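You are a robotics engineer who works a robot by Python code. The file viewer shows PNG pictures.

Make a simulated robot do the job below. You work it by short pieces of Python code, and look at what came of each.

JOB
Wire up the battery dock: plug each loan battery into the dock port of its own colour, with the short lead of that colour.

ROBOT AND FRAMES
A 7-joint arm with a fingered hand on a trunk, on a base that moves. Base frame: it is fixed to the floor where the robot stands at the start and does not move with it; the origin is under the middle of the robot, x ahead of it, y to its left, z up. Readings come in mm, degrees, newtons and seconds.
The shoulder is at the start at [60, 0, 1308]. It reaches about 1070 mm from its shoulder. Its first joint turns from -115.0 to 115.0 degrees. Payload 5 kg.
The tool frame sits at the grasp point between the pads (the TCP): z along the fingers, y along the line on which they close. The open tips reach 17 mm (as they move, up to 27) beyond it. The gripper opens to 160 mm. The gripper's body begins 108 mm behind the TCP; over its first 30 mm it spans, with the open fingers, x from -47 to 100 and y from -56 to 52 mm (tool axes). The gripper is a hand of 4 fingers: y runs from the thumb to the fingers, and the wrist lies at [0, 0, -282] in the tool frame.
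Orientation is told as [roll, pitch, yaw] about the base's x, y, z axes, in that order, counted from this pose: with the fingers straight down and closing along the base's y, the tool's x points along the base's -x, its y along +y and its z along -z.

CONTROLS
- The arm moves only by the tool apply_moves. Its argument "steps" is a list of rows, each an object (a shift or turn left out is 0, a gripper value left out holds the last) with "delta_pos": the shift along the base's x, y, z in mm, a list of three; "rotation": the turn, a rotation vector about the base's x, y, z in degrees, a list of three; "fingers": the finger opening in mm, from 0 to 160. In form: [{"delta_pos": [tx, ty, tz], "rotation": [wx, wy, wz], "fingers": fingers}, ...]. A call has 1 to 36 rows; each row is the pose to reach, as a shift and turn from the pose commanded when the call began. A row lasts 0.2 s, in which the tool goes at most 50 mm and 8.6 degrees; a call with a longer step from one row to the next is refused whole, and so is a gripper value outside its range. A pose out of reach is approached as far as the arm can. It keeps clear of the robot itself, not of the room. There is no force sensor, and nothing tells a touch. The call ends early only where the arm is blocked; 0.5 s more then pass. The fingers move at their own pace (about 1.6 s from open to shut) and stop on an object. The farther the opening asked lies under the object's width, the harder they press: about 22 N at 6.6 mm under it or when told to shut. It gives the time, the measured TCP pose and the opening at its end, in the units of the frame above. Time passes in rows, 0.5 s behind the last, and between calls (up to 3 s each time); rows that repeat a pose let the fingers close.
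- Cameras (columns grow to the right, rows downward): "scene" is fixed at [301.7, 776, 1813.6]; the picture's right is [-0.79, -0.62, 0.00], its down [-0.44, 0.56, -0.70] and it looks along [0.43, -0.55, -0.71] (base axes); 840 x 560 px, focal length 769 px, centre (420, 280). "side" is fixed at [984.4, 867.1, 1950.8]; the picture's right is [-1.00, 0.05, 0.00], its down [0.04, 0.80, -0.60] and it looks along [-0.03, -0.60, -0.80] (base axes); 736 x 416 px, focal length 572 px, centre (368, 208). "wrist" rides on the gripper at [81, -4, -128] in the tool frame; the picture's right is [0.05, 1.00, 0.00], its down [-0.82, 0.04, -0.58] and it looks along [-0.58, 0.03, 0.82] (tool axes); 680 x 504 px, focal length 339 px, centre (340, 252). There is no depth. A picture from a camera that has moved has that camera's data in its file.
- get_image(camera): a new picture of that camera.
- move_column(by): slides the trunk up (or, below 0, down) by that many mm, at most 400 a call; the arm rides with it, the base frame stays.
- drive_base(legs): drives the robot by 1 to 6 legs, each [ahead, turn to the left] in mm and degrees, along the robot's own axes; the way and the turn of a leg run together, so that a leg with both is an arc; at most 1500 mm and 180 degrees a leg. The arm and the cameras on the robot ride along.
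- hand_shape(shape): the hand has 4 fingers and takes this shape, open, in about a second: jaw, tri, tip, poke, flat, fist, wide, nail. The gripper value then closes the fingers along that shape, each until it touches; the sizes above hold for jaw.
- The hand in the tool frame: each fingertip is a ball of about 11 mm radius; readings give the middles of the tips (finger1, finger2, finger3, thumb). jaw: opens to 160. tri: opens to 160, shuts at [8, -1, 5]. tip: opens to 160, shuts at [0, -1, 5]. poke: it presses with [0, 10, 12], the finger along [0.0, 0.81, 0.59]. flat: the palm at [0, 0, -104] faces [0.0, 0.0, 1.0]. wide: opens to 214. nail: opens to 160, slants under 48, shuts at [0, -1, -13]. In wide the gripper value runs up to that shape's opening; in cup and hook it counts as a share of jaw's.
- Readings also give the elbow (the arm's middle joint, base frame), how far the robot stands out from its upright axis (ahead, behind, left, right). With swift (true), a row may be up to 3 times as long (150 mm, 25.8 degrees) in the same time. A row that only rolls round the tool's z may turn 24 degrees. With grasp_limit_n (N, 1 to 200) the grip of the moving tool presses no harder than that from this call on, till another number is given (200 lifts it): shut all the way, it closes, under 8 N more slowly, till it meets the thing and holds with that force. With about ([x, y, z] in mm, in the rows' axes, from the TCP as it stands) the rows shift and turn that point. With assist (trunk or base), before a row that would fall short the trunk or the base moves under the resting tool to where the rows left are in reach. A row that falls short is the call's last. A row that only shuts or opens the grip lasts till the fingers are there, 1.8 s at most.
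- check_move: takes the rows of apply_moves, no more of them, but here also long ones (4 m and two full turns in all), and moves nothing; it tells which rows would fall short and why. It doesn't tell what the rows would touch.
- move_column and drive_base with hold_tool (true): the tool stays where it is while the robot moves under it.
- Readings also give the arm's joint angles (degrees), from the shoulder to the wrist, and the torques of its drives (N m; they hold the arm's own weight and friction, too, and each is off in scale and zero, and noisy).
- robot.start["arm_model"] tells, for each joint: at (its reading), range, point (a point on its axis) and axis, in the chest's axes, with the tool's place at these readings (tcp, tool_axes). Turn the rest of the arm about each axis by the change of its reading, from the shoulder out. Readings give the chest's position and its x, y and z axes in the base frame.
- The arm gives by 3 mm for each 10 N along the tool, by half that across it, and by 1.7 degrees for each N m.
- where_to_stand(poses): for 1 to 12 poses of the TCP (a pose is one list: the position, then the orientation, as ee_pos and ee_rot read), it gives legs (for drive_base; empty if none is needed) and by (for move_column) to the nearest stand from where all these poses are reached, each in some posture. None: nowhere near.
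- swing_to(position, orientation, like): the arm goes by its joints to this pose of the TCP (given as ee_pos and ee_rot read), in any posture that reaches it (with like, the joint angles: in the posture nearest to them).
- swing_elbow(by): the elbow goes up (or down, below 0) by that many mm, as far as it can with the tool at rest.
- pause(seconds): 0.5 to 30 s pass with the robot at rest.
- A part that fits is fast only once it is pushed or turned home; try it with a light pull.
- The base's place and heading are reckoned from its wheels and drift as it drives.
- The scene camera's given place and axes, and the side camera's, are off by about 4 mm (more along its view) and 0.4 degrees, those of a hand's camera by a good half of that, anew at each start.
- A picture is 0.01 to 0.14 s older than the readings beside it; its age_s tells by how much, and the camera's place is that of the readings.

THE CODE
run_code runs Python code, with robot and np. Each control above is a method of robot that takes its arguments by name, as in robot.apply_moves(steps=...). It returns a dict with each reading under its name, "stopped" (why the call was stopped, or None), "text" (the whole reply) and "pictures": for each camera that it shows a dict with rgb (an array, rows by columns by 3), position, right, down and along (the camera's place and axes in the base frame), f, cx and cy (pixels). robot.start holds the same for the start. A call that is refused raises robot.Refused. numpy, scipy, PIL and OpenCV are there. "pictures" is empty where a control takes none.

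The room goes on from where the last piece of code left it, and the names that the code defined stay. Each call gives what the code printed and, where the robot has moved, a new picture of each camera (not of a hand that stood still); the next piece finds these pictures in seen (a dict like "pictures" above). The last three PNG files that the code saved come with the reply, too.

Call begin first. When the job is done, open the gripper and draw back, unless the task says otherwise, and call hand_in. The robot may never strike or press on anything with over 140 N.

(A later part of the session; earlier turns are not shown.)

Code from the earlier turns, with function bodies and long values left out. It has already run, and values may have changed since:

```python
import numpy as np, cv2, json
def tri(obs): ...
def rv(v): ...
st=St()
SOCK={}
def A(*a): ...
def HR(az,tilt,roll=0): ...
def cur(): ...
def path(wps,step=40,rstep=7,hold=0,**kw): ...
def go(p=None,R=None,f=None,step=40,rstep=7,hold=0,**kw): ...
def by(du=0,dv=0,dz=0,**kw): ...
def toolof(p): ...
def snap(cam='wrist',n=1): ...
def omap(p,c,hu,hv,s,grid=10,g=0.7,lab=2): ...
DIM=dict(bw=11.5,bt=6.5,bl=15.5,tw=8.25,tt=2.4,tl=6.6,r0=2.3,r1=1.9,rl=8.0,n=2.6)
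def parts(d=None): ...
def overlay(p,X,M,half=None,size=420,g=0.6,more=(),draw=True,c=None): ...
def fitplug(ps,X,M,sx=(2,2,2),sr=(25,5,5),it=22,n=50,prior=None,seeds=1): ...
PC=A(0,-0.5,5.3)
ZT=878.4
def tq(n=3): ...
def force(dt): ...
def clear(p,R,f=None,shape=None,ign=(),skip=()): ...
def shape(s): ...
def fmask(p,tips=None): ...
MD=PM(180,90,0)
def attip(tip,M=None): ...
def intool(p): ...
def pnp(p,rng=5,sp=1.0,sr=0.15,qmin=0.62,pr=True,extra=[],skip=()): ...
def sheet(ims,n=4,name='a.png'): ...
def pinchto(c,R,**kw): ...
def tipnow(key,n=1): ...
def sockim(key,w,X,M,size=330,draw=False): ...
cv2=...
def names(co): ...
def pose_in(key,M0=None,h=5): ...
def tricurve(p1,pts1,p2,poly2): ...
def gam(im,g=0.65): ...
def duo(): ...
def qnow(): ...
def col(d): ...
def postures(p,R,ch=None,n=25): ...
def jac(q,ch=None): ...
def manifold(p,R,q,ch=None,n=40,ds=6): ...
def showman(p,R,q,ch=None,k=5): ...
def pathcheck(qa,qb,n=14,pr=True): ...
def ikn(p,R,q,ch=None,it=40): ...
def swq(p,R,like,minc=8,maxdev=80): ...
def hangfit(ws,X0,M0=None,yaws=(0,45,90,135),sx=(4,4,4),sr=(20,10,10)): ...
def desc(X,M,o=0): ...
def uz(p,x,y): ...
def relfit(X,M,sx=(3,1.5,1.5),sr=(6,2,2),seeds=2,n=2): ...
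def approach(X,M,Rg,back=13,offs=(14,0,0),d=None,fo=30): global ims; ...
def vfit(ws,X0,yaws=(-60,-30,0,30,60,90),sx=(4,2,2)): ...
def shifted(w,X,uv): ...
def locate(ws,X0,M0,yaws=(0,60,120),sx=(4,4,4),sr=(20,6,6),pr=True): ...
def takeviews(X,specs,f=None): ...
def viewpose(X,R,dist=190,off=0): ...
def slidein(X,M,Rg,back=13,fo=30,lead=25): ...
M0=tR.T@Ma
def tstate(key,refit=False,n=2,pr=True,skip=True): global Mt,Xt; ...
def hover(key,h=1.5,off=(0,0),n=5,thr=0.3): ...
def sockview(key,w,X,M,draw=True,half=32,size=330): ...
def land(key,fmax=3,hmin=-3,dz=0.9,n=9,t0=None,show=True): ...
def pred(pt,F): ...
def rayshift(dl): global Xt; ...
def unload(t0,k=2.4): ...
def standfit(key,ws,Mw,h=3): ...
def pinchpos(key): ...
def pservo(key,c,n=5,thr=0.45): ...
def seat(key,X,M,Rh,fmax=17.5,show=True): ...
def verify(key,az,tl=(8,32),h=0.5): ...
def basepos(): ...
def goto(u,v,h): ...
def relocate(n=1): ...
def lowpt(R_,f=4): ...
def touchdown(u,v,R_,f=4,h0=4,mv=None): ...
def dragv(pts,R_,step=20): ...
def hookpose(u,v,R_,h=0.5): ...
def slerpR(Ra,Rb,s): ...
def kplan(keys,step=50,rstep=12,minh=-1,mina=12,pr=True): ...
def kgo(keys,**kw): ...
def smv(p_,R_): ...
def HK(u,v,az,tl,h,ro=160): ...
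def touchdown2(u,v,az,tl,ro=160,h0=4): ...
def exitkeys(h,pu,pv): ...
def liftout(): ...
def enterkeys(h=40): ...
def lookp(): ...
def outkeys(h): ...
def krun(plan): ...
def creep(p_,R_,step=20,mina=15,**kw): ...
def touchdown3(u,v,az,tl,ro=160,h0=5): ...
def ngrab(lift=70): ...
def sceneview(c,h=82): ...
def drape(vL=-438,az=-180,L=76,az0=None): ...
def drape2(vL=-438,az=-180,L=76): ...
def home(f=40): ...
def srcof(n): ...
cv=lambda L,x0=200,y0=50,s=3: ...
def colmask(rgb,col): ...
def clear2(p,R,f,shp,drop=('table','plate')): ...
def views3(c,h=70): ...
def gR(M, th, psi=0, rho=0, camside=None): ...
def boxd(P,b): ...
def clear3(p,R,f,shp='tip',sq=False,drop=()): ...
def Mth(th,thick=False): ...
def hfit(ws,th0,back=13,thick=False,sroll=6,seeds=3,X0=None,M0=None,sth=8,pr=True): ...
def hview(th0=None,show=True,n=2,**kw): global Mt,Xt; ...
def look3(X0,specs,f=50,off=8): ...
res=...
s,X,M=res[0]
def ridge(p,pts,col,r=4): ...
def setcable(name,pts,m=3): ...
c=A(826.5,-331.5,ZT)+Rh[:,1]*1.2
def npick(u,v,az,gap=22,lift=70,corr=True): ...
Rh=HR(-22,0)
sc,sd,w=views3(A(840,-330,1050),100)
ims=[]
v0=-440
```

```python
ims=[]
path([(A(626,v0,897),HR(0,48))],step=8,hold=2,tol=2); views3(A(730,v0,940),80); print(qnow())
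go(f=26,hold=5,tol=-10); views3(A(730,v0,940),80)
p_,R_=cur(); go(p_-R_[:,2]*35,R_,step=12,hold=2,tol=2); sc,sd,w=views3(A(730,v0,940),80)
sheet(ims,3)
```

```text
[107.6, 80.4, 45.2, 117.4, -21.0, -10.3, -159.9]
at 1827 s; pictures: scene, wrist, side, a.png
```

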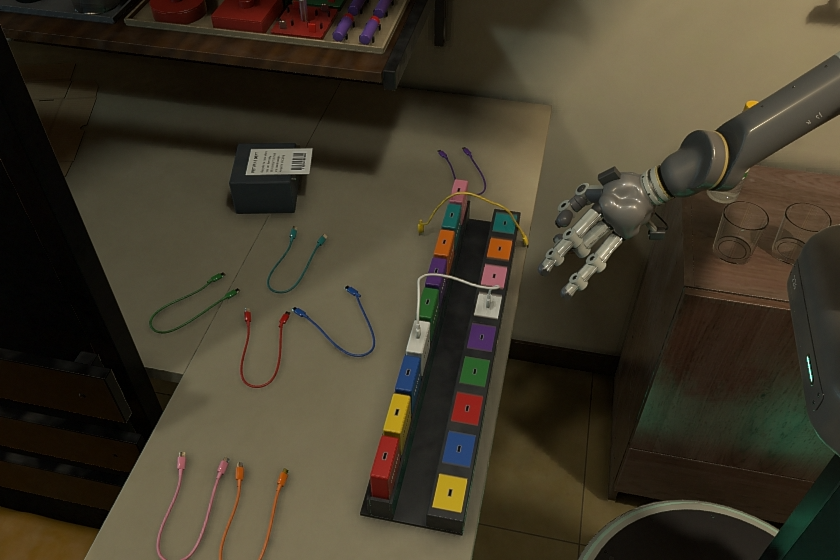

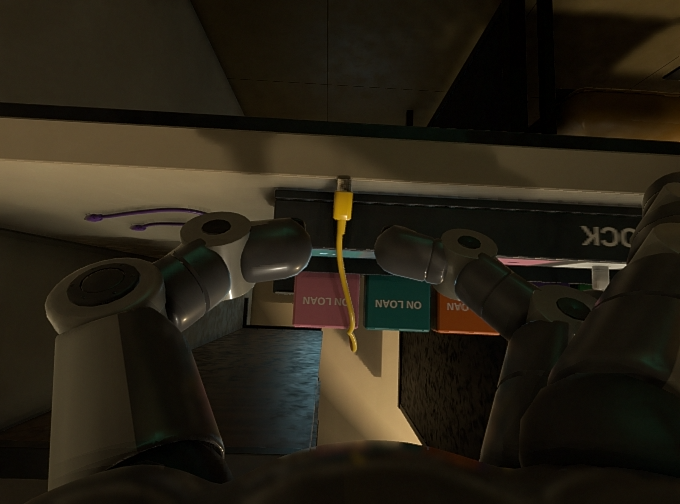

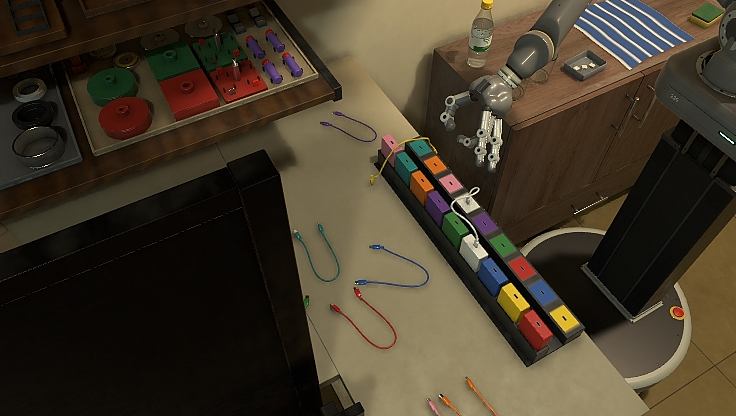

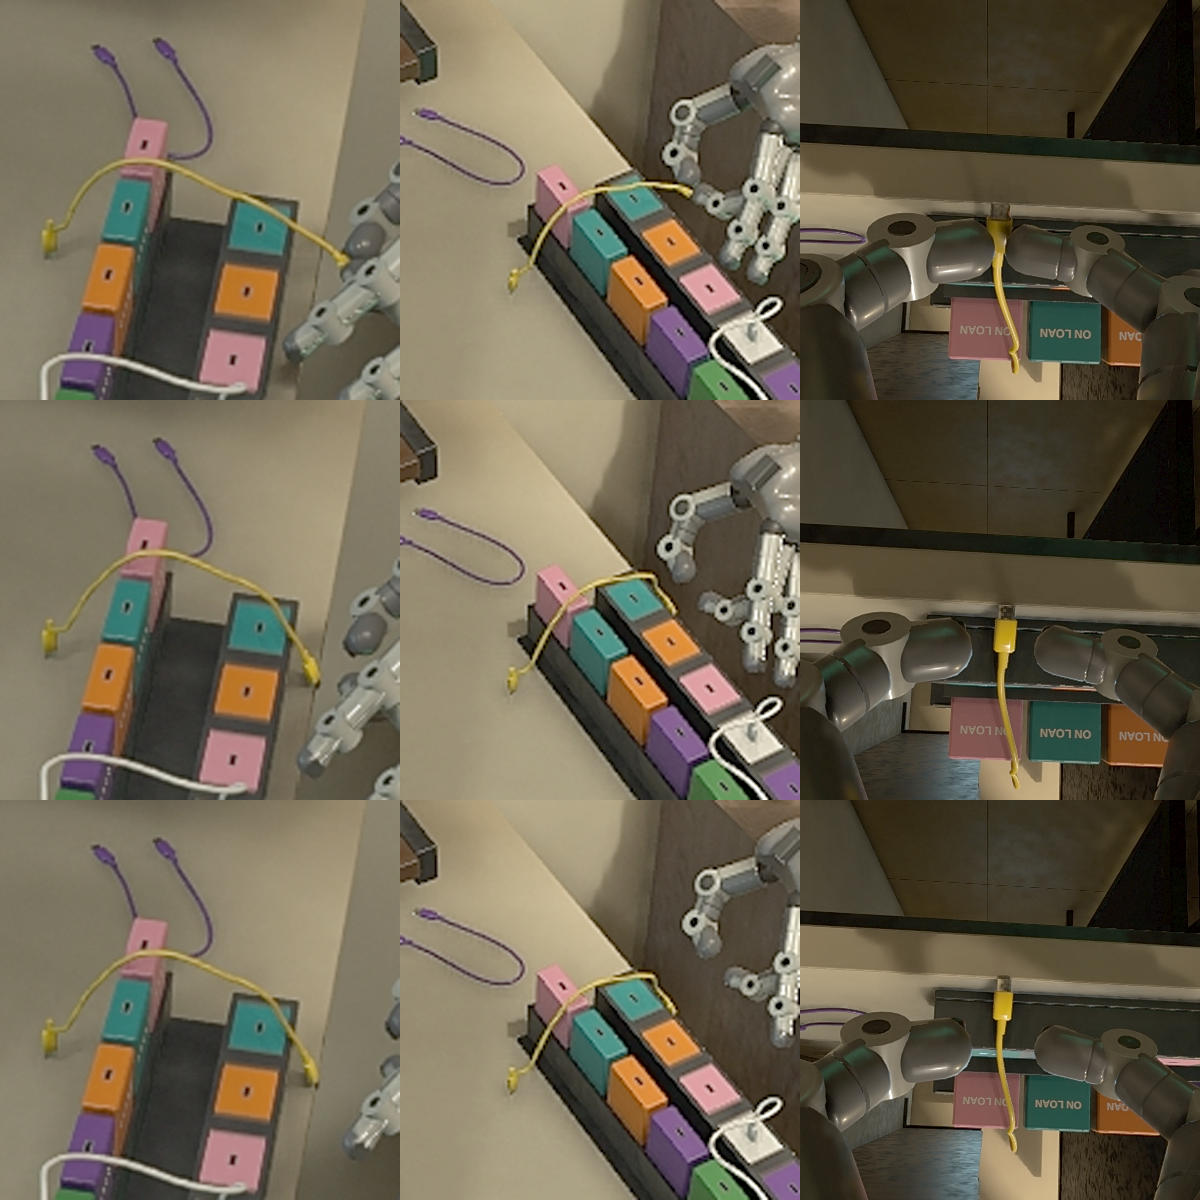

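```python
ims=[]
Xb,e=tri([(sc,421,228),(sd,373,181)]); print(Xb,e,qnow())
go(A(590,-420,1030),HR(0,35)); print(qnow())
swq(A(640,-380,1110),HR(0,10),[35,25,5,120,-20,35,-130],maxdev=110)
shape('tip'); go(A(760,-340,1110),HR(-90,0),f=50); go(A(830,-380,1060),HR(-170,0))
ws=look3(Xb,[(-180,5,215),(-140,10,215),(-215,10,215)])
for w in ws: ims.append(overlay(w,Xb,MD,size=400,half=40,draw=False))
sheet(ims,3); print(qnow())
```

```text
[ 834.39 -425.83  896.26] [0.67, 0.67] [111.5, 77.3, 45.2, 121.1, -27.7, -9.2, -154.4]
[102.5, 47.5, 47.2, 130.0, -17.0, 0.1, -143.2]
path: hand (93.3, 'f3', 'archW11', np.float64(0.38)) arm (225.7, 18, 'bottle') dev 20
t 1831.8 at [ 639.6 -380.3 1111.1] err [-0.4 -0.3  1.1] rerr [ 0.4 -0.1  0.2] gap 26.5 q [  52   25   14  117   -7   37 -141] elb [ 357. -224. 1665.] 
skip -180 5 (-20.9, 'wrist', 'shelf')
skip -215 10 (-61.6, 'wrist', 'shelf')
[12.6, 72.1, -27.3, 54.8, -0.3, 72.4, -3.0]
at 1840 s; pictures: scene, wrist, side, a.png
```

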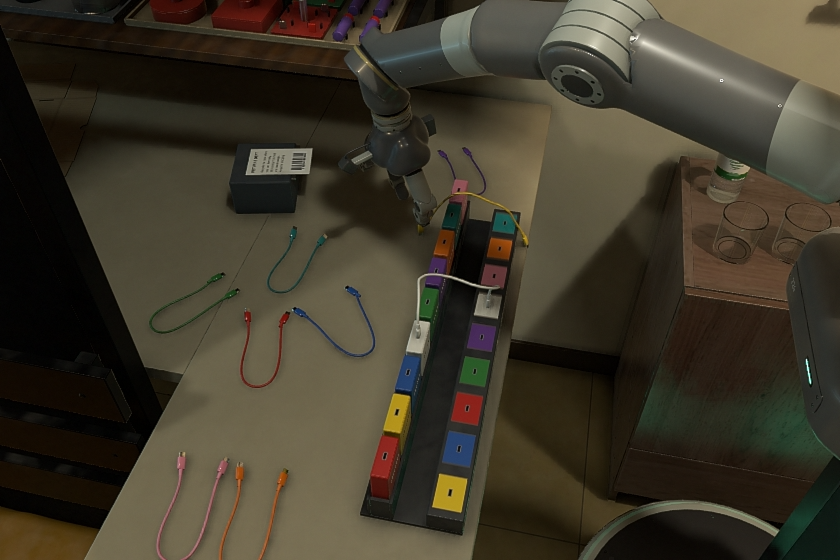

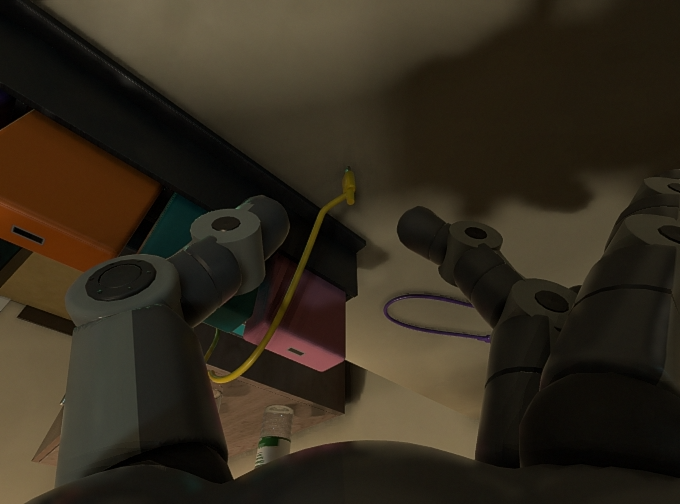

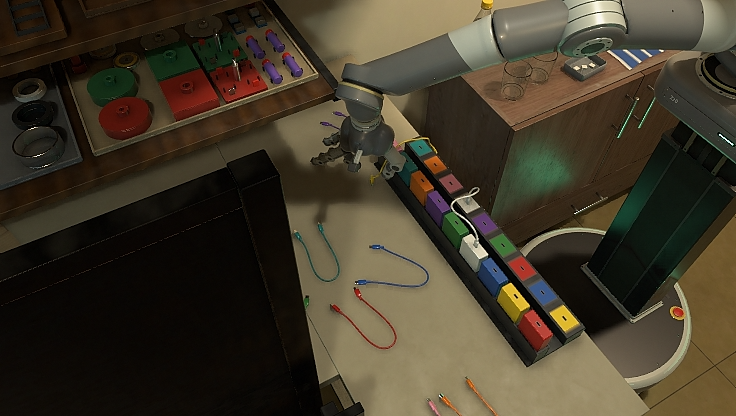

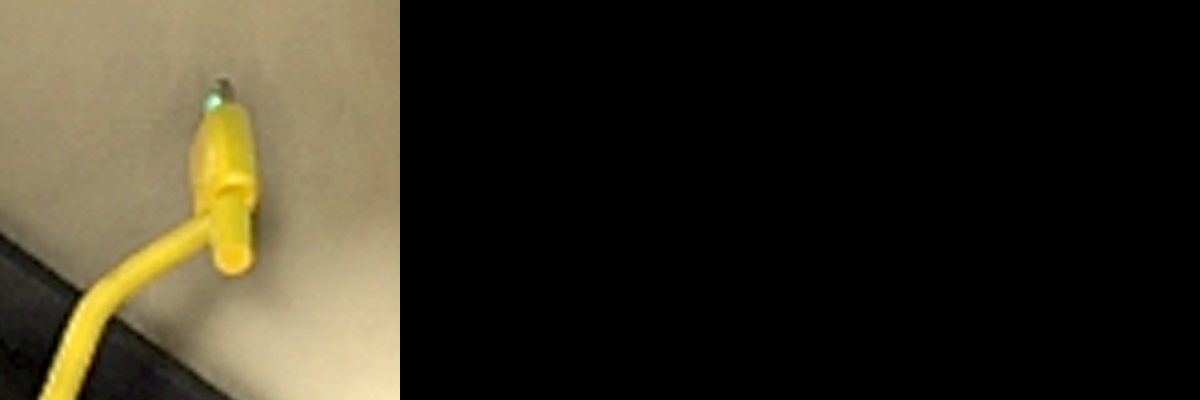

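```python
ims=[]
ws=ws[:1]+look3(Xb,[(-105,15,225),(-165,-3,215)])
print(len(ws))
M0=rv([0,0,-55])@MD
res=[]
for y in (-20,0,20): res+=fitplug(ws,Xb+A(0,0,-6),M0@rv([y,0,0]),sx=(2,2,2),sr=(10,6,6),seeds=1)
res.sort(key=lambda r:-r[0])
for s,X,M in res: print(round(s,3),desc(X,M),np.round(M[:,1],2))
s,X,M=res[0]; sheet([overlay(w,X,M,size=400,half=40) for w in ws],3)
aw=np.degrees(np.arctan2(M[1,1],M[0,1])); aw=(aw+270)%180-270; print('width az',aw)
c=X-M[:,0]*13
for tl in (0,10,20,30):
    R_=HR(aw,tl); print('thick',tl,clear(c-R_@PC,R_,16,'tip'),clear(c-R_@PC,R_,4,'tip'))
    R_=HR(aw+90,tl-10); print('   width',tl-10,clear(c-R_@PC,R_,20,'tip'))
```

```text
skip -105 15 (3.0, 'th', 'bats')
Traceback (most recent call last):
  File "code256", line 2, in <module>
    ws=ws[:1]+look3(Xb,[(-105,15,225),(-165,-3,215)])
              ~~~~~^^^^^^^^^^^^^^^^^^^^^^^^^^^^^^^^^^
  File "code235", line 8, in look3
    if c_[0]>5 and chk([(p_,R_)],pr=False): go(p_,R_,f=f,hold=3); w=pnp(snap('wrist',2),pr=False); w['mask']=None; ws.append(w)
                                            ~~^^^^^^^^^^^^^^^^^^
RuntimeError: would touch (1.4, 'wrist', 'shelf') at row 1 [ 841. -419.  965.]
at 1840 s; pictures: scene, wrist, side
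```

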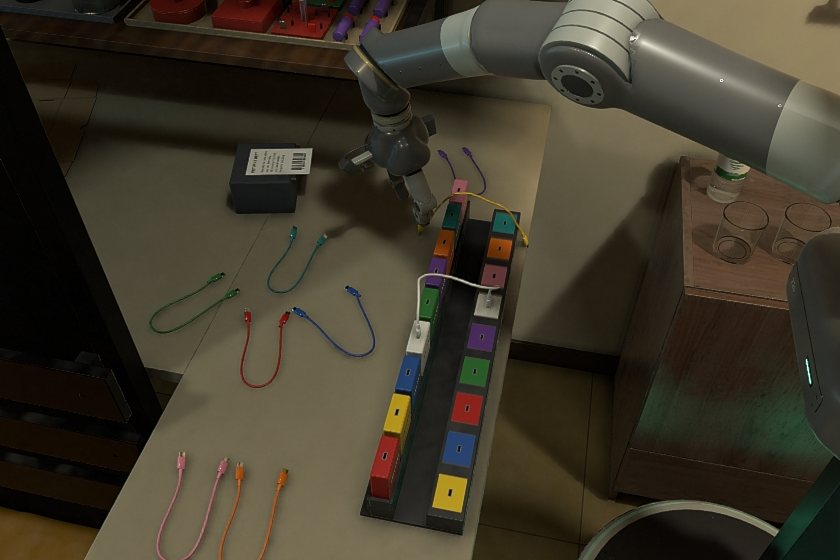

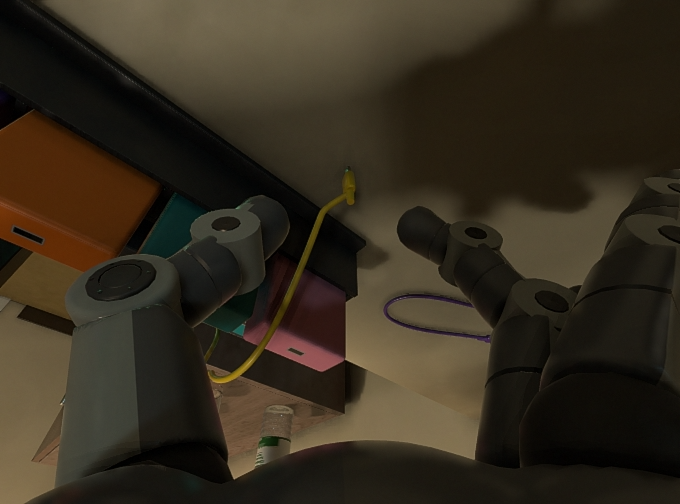

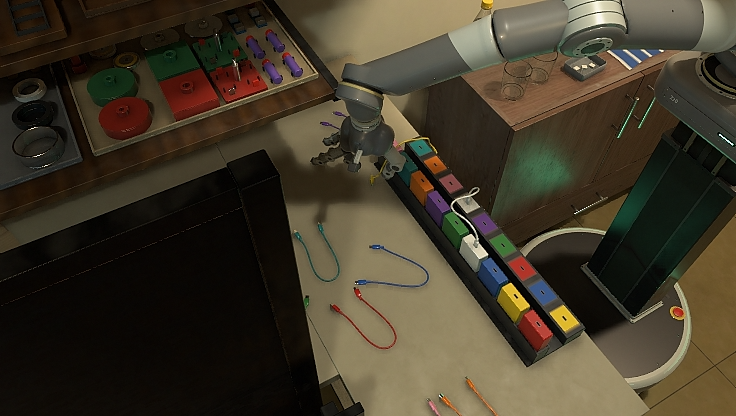

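```python
ims=[]
def vw(p,R,f=50,hold=3):
    go(p,R,f=f,hold=hold); w=pnp(snap('wrist',2),pr=False); w['mask']=None; return w
ws=ws[:1]
ws.append(vw(A(862,-392,960),HR(-100,15)))
ws.append(vw(A(835,-385,955),HR(-175,8)))
M0=rv([0,0,-55])@MD
res=[]
for y in (-20,0,20): res+=fitplug(ws,Xb+A(0,0,-6),M0@rv([y,0,0]),sx=(2,2,2),sr=(10,6,6),seeds=1)
res.sort(key=lambda r:-r[0])
for s,X,M in res: print(round(s,3),desc(X,M),np.round(M[:,1],2))
s,X,M=res[0]; sheet([overlay(w,X,M,size=400,half=40) for w in ws],3)
aw=np.degrees(np.arctan2(M[1,1],M[0,1])); aw=(aw+270)%180-270; print('width az',aw)
c=X-M[:,0]*13
for tl in (0,10,20,30):
    R_=HR(aw,tl); print('thick',tl,clear(c-R_@PC,R_,16,'tip'),clear(c-R_@PC,R_,4,'tip'))
    R_=HR(aw+90,tl-10); print('   width',tl-10,clear(c-R_@PC,R_,20,'tip'))
```

```text
0.603 X [ 833.4 -430.2  885.2] lean [ 3.3 -3.6] yaw -51.3 [-0.78 -0.63  0.01]
0.602 X [ 833.2 -430.2  885.2] lean [ 3.8 -3.6] yaw -50.6 [-0.77 -0.63  0.01]
0.561 X [ 832.8 -431.1  883.9] lean [8.  4.3] yaw -62.3 [-0.87 -0.46  0.16]
width az -141.25755841067317
thick 0 (-2.0, 'wrist', 'shelf') (-2.0, 'wrist', 'shelf')
   width -10 (-40.9, 'wrist', 'shelf')
thick 10 (0.6, 'wrist', 'shelf') (0.6, 'wrist', 'shelf')
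   width 0 (-9.1, 'th', 'bats')
thick 20 (2.3, 'f2nail', 'table') (2.3, 'f2nail', 'table')
   width 10 (-15.8, 'th', 'bats')
thick 30 (2.7, 'f2nail', 'table') (2.7, 'f2nail', 'table')
   width 20 (-22.2, 'th', 'bats')
at 1845 s; pictures: scene, wrist, side, a.png
```

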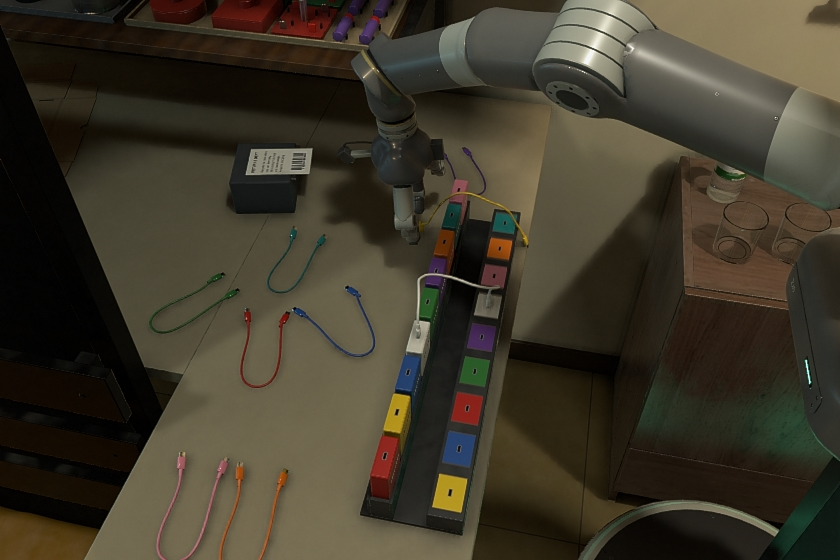

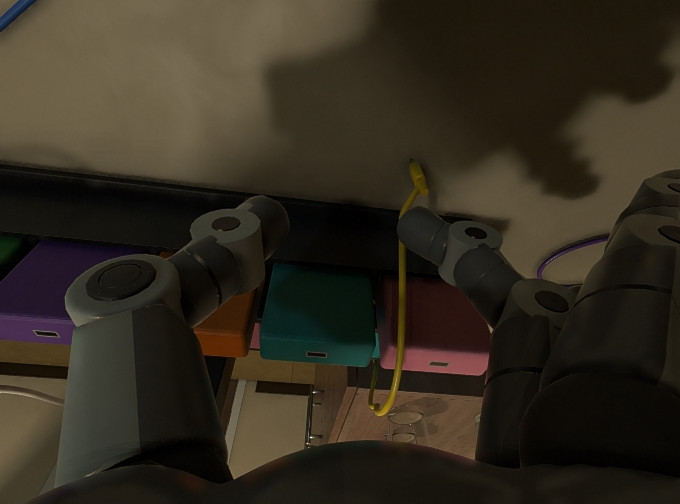

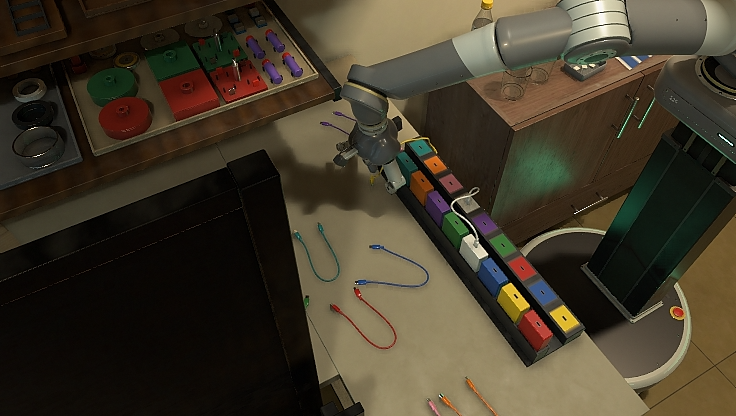

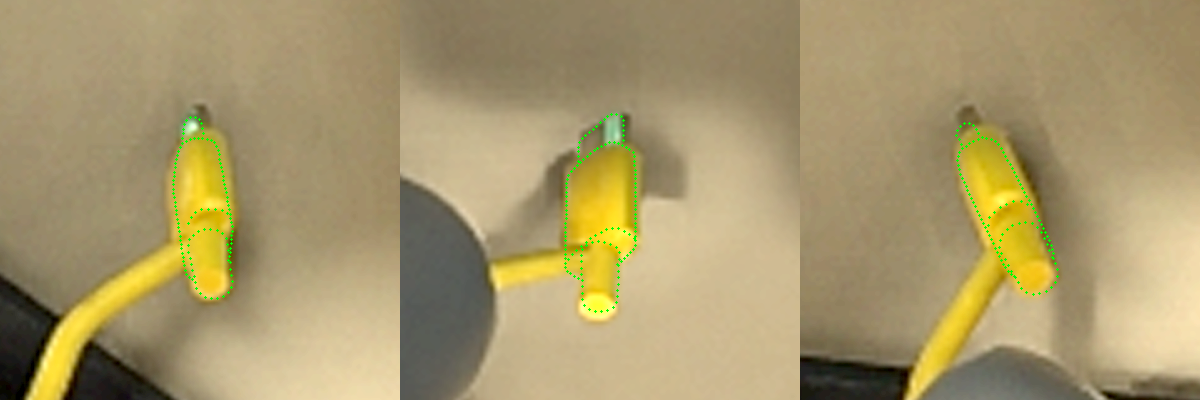

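```python
ims=[]
X,M,w2=locate(ws,X,M,yaws=(0,15,-15),sx=(1.5,1.5,1.5),sr=(8,4,4))
aw=np.degrees(np.arctan2(M[1,1],M[0,1])); aw=(aw+270)%180-270; print('width az',aw)
c=X-M[:,0]*13.3; Rg=HR(aw+3,17); print(c,clear(c-Rg@PC,Rg,18,'tip'),clear(c-Rg@PC+A(0,0,30),Rg,18,'tip'))
pinchto(c+A(12,14,45),Rg,f=20,tol=0); pinchto(c+A(8,7,14),Rg,hold=3,tol=-3)
w=snap('wrist',2); fmask(w)
s,X1,M1=max(fitplug([w],X,M,sx=(1,1,1),sr=(2,.5,.5),seeds=2,it=14),key=lambda r:r[0]); tp,tR=toolof(w)
print(X1-X,tp-cur()[0]); ims.append(overlay(w,X1,M1,size=400,half=45))
d=(X1-M1[:,0]*13.3)-(tp+tR@PC); print(d)
p_,R_=cur(); go(p_+d,R_,step=6,hold=3,tol=-10); w=snap('wrist',2); fmask(w); ims.append(overlay(w,X1,M1,size=400,half=45))
sheet(ims,2)
```

```text
locate s 0.60 X [ 833.3 -430.1  885.2] lean [ 3.6 -3.7] yaw -50.9 ray res [0.34, 0.07, 0.41] alt yaw [' -50.9', ' -50.9']
width az -140.8546772276734
[ 834.1  -430.96  898.46] (2.6, 'f2nail', 'table') (12.3, 'th', 'bats')
[-0.76  0.3   0.53] [ 0.77 -1.99 -0.25]
[ -9.36  -4.03 -13.21]
at 1849 s; pictures: scene, wrist, side, a.png
```

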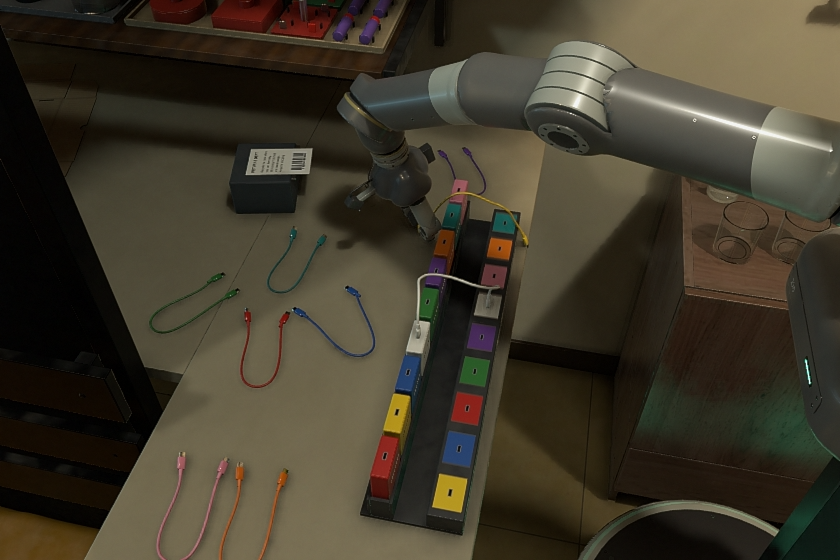

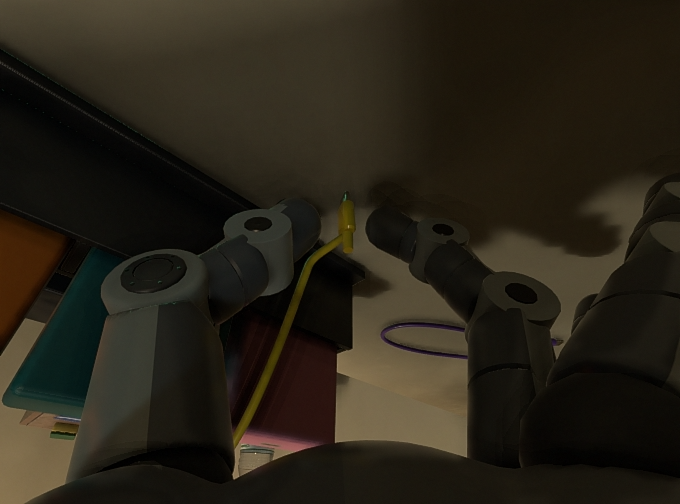

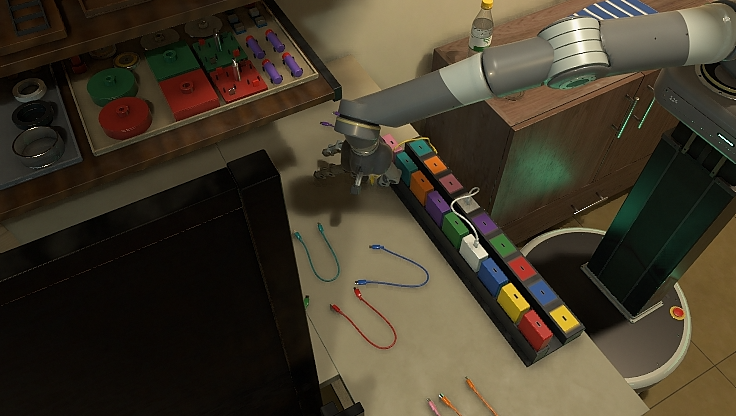

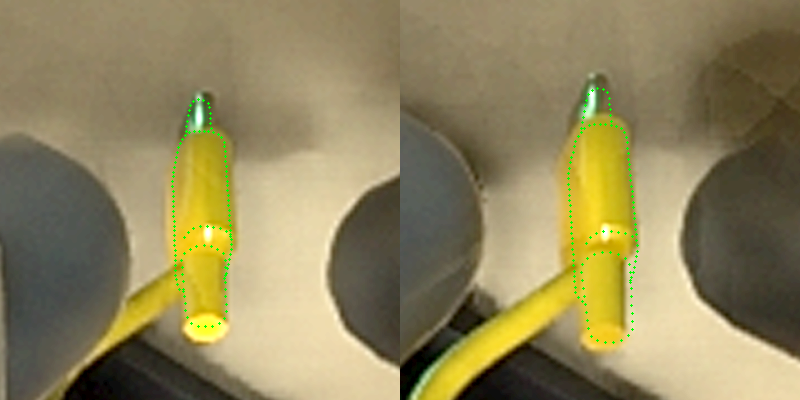

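```python
ims=[]
tp,tR=toolof(w); Xt=tR.T@(X1-tp); Mt=tR.T@M1; print(Xt,np.round(Mt,2))
go(f=0,hold=6,tol=-20,grasp_limit_n=3); print(st.r['finger_gap'])
w=snap('wrist',2); fmask(w); ims.append(overlay(intool(w),Xt,Mt,size=400,half=45))
go(f=0,hold=2,tol=-20,grasp_limit_n=7); by(0,6,25,step=8,hold=1,tol=-10); go(f=0,hold=3,tol=-10,grasp_limit_n=200); print(st.r['finger_gap'],st.r['fingertips'])
w=snap('wrist',3); fmask(w); ims.append(overlay(intool(w),Xt,Mt,size=400,half=45))
Xt,Mt=hfit([w],None,thick=True,X0=Xt,M0=Mt,sth=5); ims.append(overlay(intool(w),Xt,Mt,size=400,half=45))
sheet(ims,3)
```

```text
[ 3.22  0.49 17.34] [[ 0.25 -0.97  0.09]
 [-0.05 -0.1  -0.99]
 [ 0.97  0.24 -0.08]]
1.2
0.4 [[29.9, 96.7, 4.0], [-0.1, 11.1, 5.8], [-29.7, 95.1, 3.9], [-0.3, -12.3, 3.5]]
  hfit 0.456 th 24.5 side -8.4 roll -0.4 pinch in plug [-12.  -0.  -0.] tip [ 7.7 -2.4 22.2]
  hfit 0.456 th 24.3 side -8.3 roll -0.4 pinch in plug [-12.2  -0.1  -0.1] tip [ 7.6 -2.4 22.4]
  hfit 0.455 th 24.6 side -8.4 roll -0.6 pinch in plug [-12.3  -0.3   0. ] tip [ 7.6 -2.4 22.6]
at 1854 s; pictures: scene, wrist, side, a.png
```

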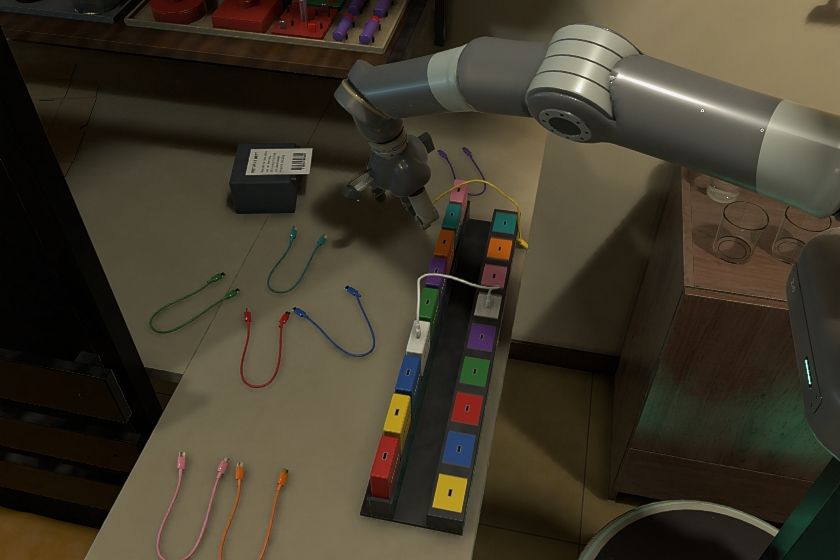

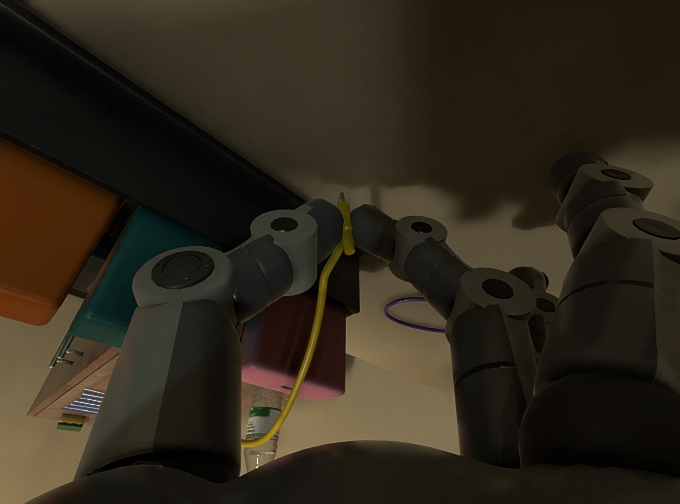

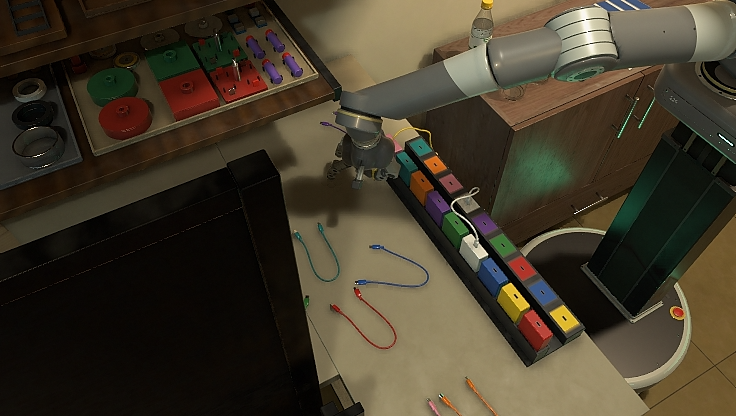

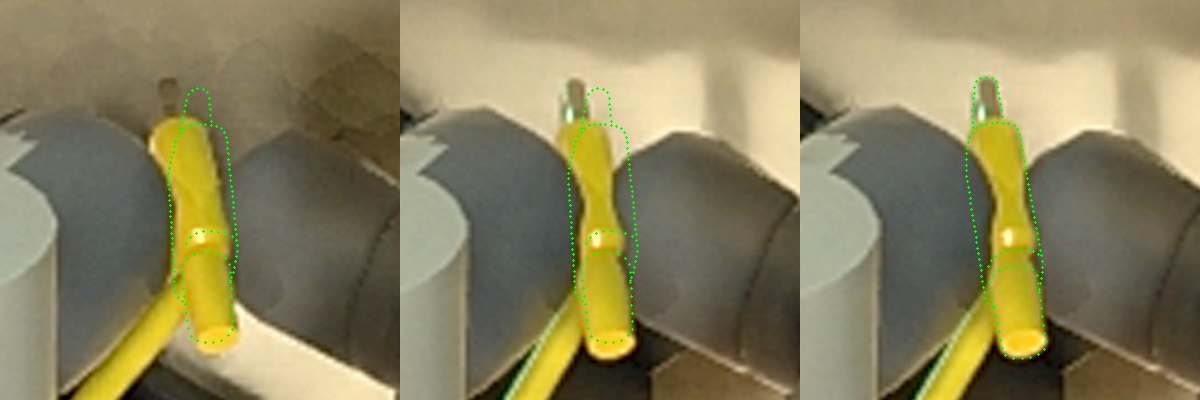

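```python
print(DIM); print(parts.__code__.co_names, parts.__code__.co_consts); print([ (np.round(p.min(0),1),np.round(p.max(0),1)) for p in parts()])
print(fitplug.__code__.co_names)
print(srcof('sockview')); print(srcof('fitinN'))
```

```text
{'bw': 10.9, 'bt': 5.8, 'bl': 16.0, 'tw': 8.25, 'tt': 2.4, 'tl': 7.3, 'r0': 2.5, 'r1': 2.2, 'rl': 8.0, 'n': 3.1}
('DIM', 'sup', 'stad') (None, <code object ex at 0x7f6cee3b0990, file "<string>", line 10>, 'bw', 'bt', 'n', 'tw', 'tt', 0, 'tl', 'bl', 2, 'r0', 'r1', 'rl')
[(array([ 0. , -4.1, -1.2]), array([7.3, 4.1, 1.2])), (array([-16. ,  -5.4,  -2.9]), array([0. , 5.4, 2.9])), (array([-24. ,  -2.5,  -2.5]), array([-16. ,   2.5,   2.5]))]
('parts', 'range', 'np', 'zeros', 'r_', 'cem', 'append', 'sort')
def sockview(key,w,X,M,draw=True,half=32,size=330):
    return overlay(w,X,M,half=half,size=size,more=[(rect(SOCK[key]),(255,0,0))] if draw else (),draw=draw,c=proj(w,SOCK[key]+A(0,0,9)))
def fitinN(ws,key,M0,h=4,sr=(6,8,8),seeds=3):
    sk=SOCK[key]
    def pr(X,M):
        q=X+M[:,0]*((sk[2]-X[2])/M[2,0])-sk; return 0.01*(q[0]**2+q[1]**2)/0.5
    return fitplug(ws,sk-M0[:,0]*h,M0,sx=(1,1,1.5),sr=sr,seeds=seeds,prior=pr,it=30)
at 1854 s; pictures: none, as the robot has not moved
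```

```python
DIM['rl']=8.8
ims=[]
Rq=HR(-130,10)
pinchto(A(830,-395,1010),Rq,step=15,tol=0); pinchto(A(780,-380,1120),Rq,step=18); pinchto(A(720,-370,1260),HR(-110,5),step=20,hold=1); views3(A(720,-380,1100),110)
pinchto(A(640,-280,1300),HR(-90,5),step=22); pinchto(A(610,-100,1290),HR(-90,10),step=22); pinchto(A(600,30,1230),HR(-90,15),step=22); pinchto(A(600,30,1090),HR(-90,17),step=15,hold=2); views3(A(610,30,960),120)
print(qnow(),st.r['finger_gap'])
sheet(ims,3)
```

```text
[-28.8, 21.6, -1.9, 126.1, -34.6, 49.5, 31.4] 0.3
at 1873 s; pictures: scene, wrist, side, a.png
```

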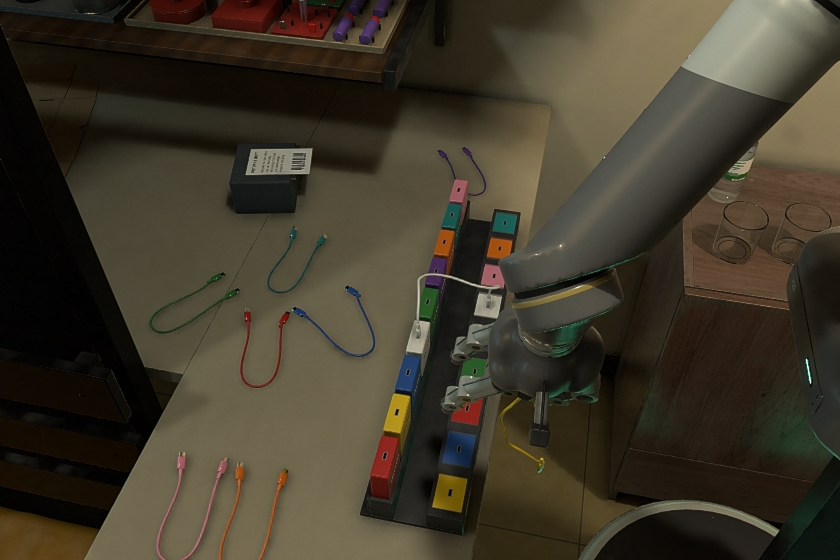

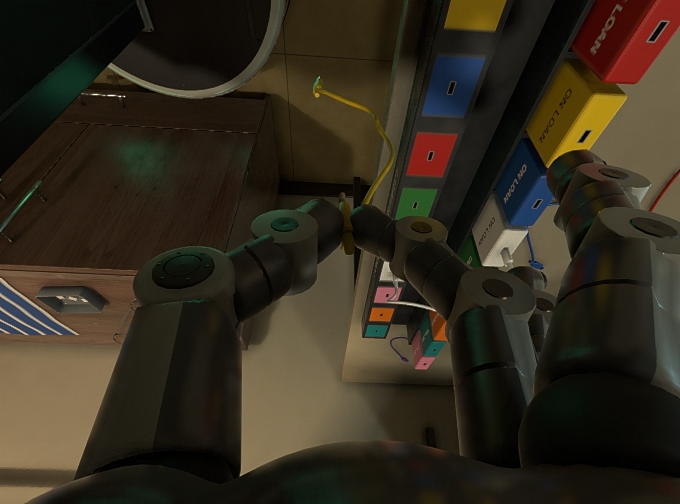

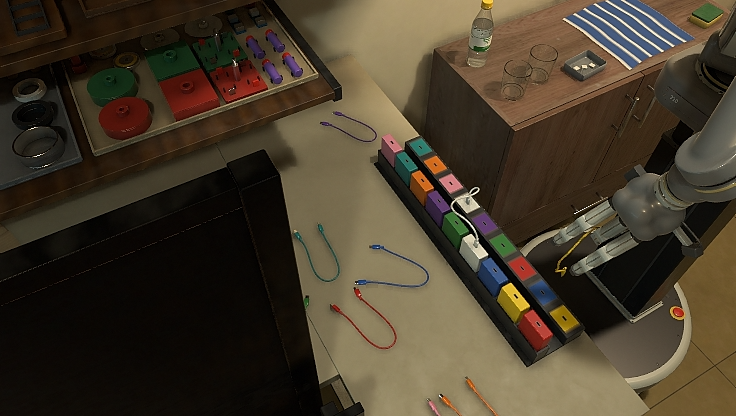

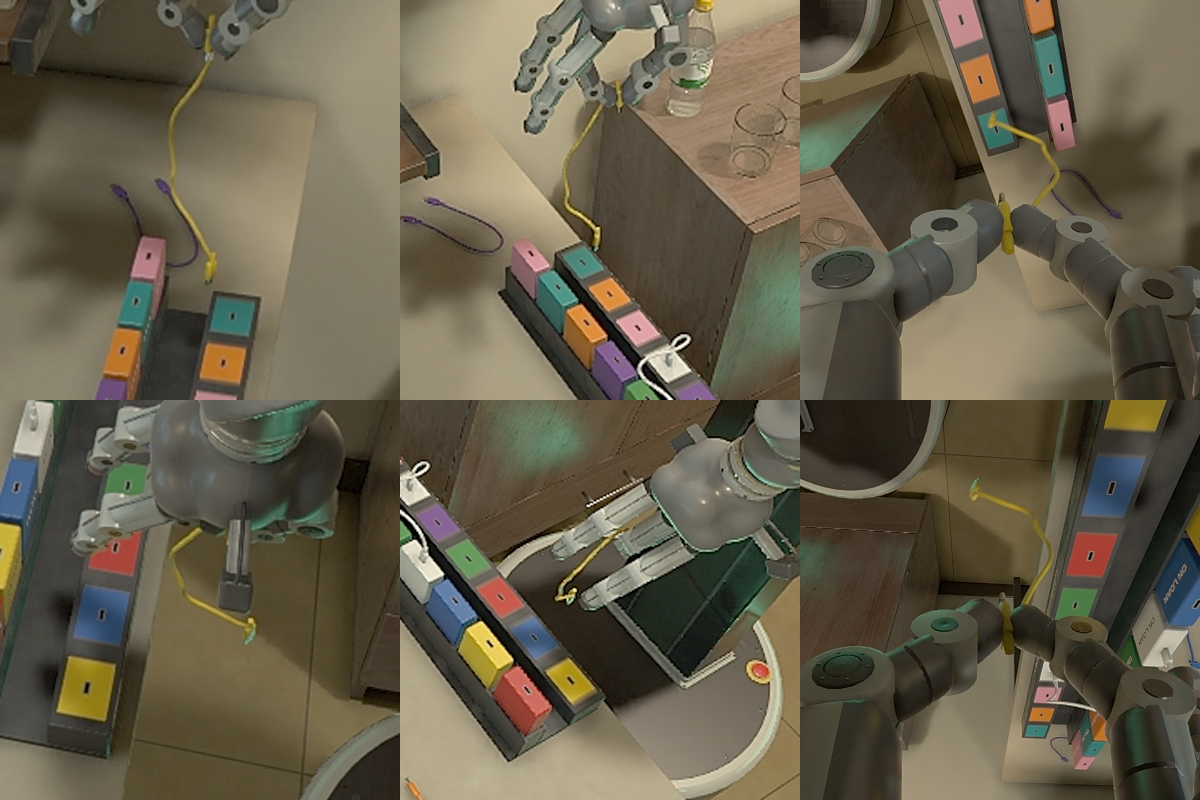

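```python
ims=[]
w=snap('wrist',3); fmask(w); Xt,Mt=hfit([w],None,thick=True,X0=Xt,M0=Mt,sth=5,seeds=2); ims.append(overlay(intool(w),Xt,Mt,size=400,half=45))
key='Byellow'; sk=SOCK[key]
p_,R_=attip(sk+A(0,0,8),MD); print(np.round(R_,2),clear(p_,R_,2,'tip'),clear(p_-A(0,0,11),R_,2,'tip'))
go(A(690,25,1060),R_,step=15); go(p_+A(0,0,22),R_,step=15); go(p_,R_,step=8,hold=2,tol=0)
w,X,M,tip=hover(key,h=6,n=3); ims.append(sockview(key,w,X,M,True,half=45,size=400)); views3(A(700,10,920),100)
sheet(ims,5)
```

```text
hfit 0.458 th 22.8 side -7.5 roll -1.9 pinch in plug [-12.9  -0.3   0.1] tip [ 7.3 -2.2 23.3]
  hfit 0.458 th 23.0 side -7.5 roll -1.7 pinch in plug [-12.8  -0.3   0.1] tip [ 7.3 -2.2 23.2]
[[ 0.02  0.99  0.13]
 [ 0.92  0.03 -0.38]
 [-0.38  0.13 -0.91]] (8.9, 'thnail', 'bats') (0.1, 'thnail', 'bats')
  tip [0.61 2.67 8.5 ]  lean [-0.1 -0. ] yaw -0.0 pinch h 28.0 n 10
  tip [0.73 0.35 6.05]  lean [-0.1 -0. ] yaw -0.1 pinch h 25.5 n 10
  tip [ 0.54 -0.4   5.37]  lean [-0.1 -0. ] yaw -0.1 pinch h 24.8 n 11
at 1882 s; pictures: scene, wrist, side, a.png
```

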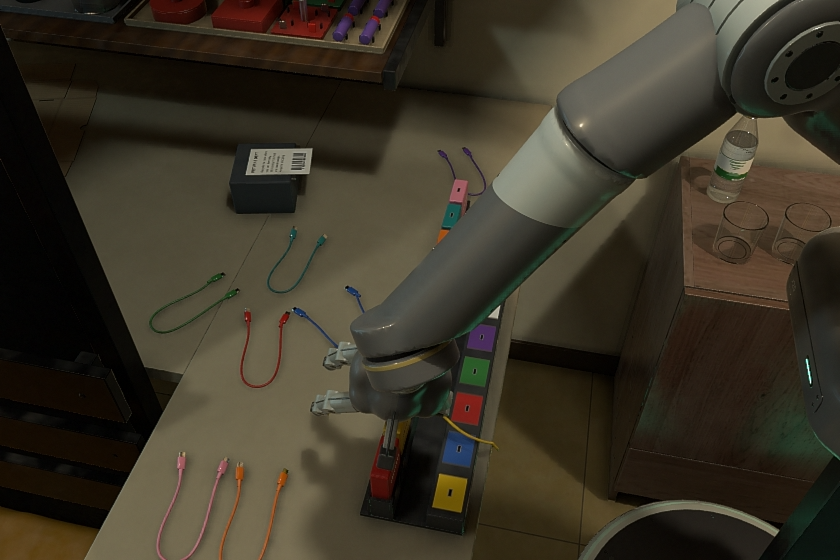

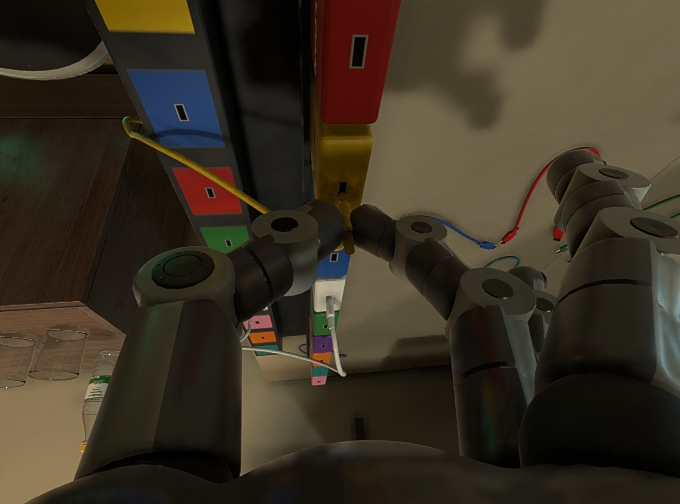

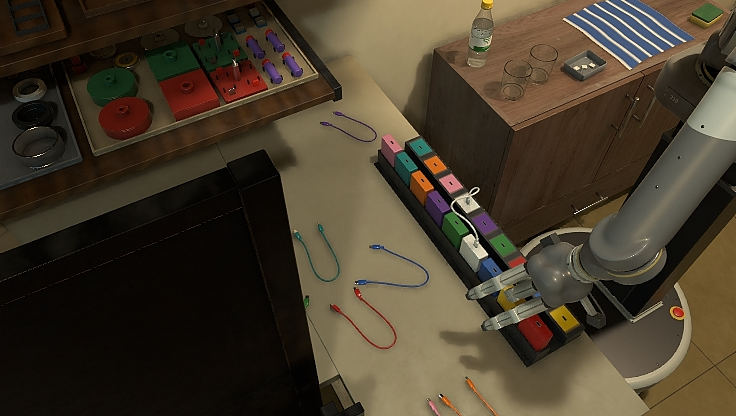

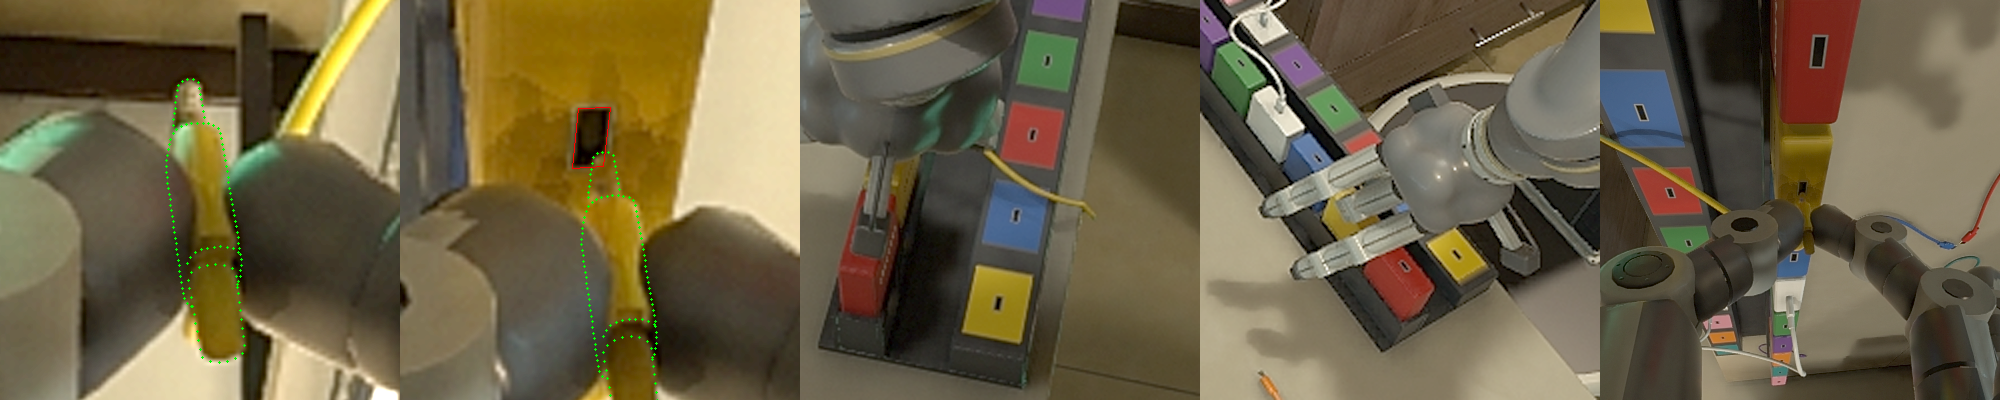

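```python
ims=[]
w,X,M,tip=hover(key,h=2.5,n=4)
w,X,M,tip,F,t0=land(key,fmax=3,hmin=-3,dz=0.9,n=8)
sheet(ims[-4:],4)
```

```text
tip [-1.02 -0.03  5.58]  lean [-0. -0.] yaw -0.1 pinch h 25.1 n 11
  tip [0.75 0.85 2.98]  lean [-0.1 -0. ] yaw -0.1 pinch h 22.5 n 11
  tip [-0.79 -0.44  1.53]  lean [-0. -0.] yaw -0.1 pinch h 21.0 n 11
  tip [0.3  0.17 3.6 ]  lean [-0. -0.] yaw -0.1 pinch h 23.1 n 11
F [ 0.2 -0.1 -0.6]  tip [0.1  0.15 1.79]  lean [-0.1 -0. ] yaw -0.1 pinch h 21.3 n 11
F [ 0.   0.1 -0.4]  tip [-0.8   0.13  1.61]  lean [-0.1 -0. ] yaw -0.1 pinch h 21.1 n 11
F [-0.   0.2 -0.5]  tip [-0.51 -0.71  0.45]  lean [-0.1 -0. ] yaw -0.0 pinch h 19.9 n 11
F [0.4 0.3 1.8]  tip [-0.51 -0.43 -0.01]  lean [-0.1  0. ] yaw -0.1 pinch h 19.5 n 11
F [0.2 0.3 2.8]  tip [-0.54 -0.12 -0.  ]  lean [-0.1  0. ] yaw -0.1 pinch h 19.5 n 11
F [0.2 0.3 4.7]  tip [-0.5   0.1  -0.38]  lean [-0.1  0. ] yaw -0.1 pinch h 19.1 n 11
at 1896 s; pictures: scene, wrist, side, a.png
```

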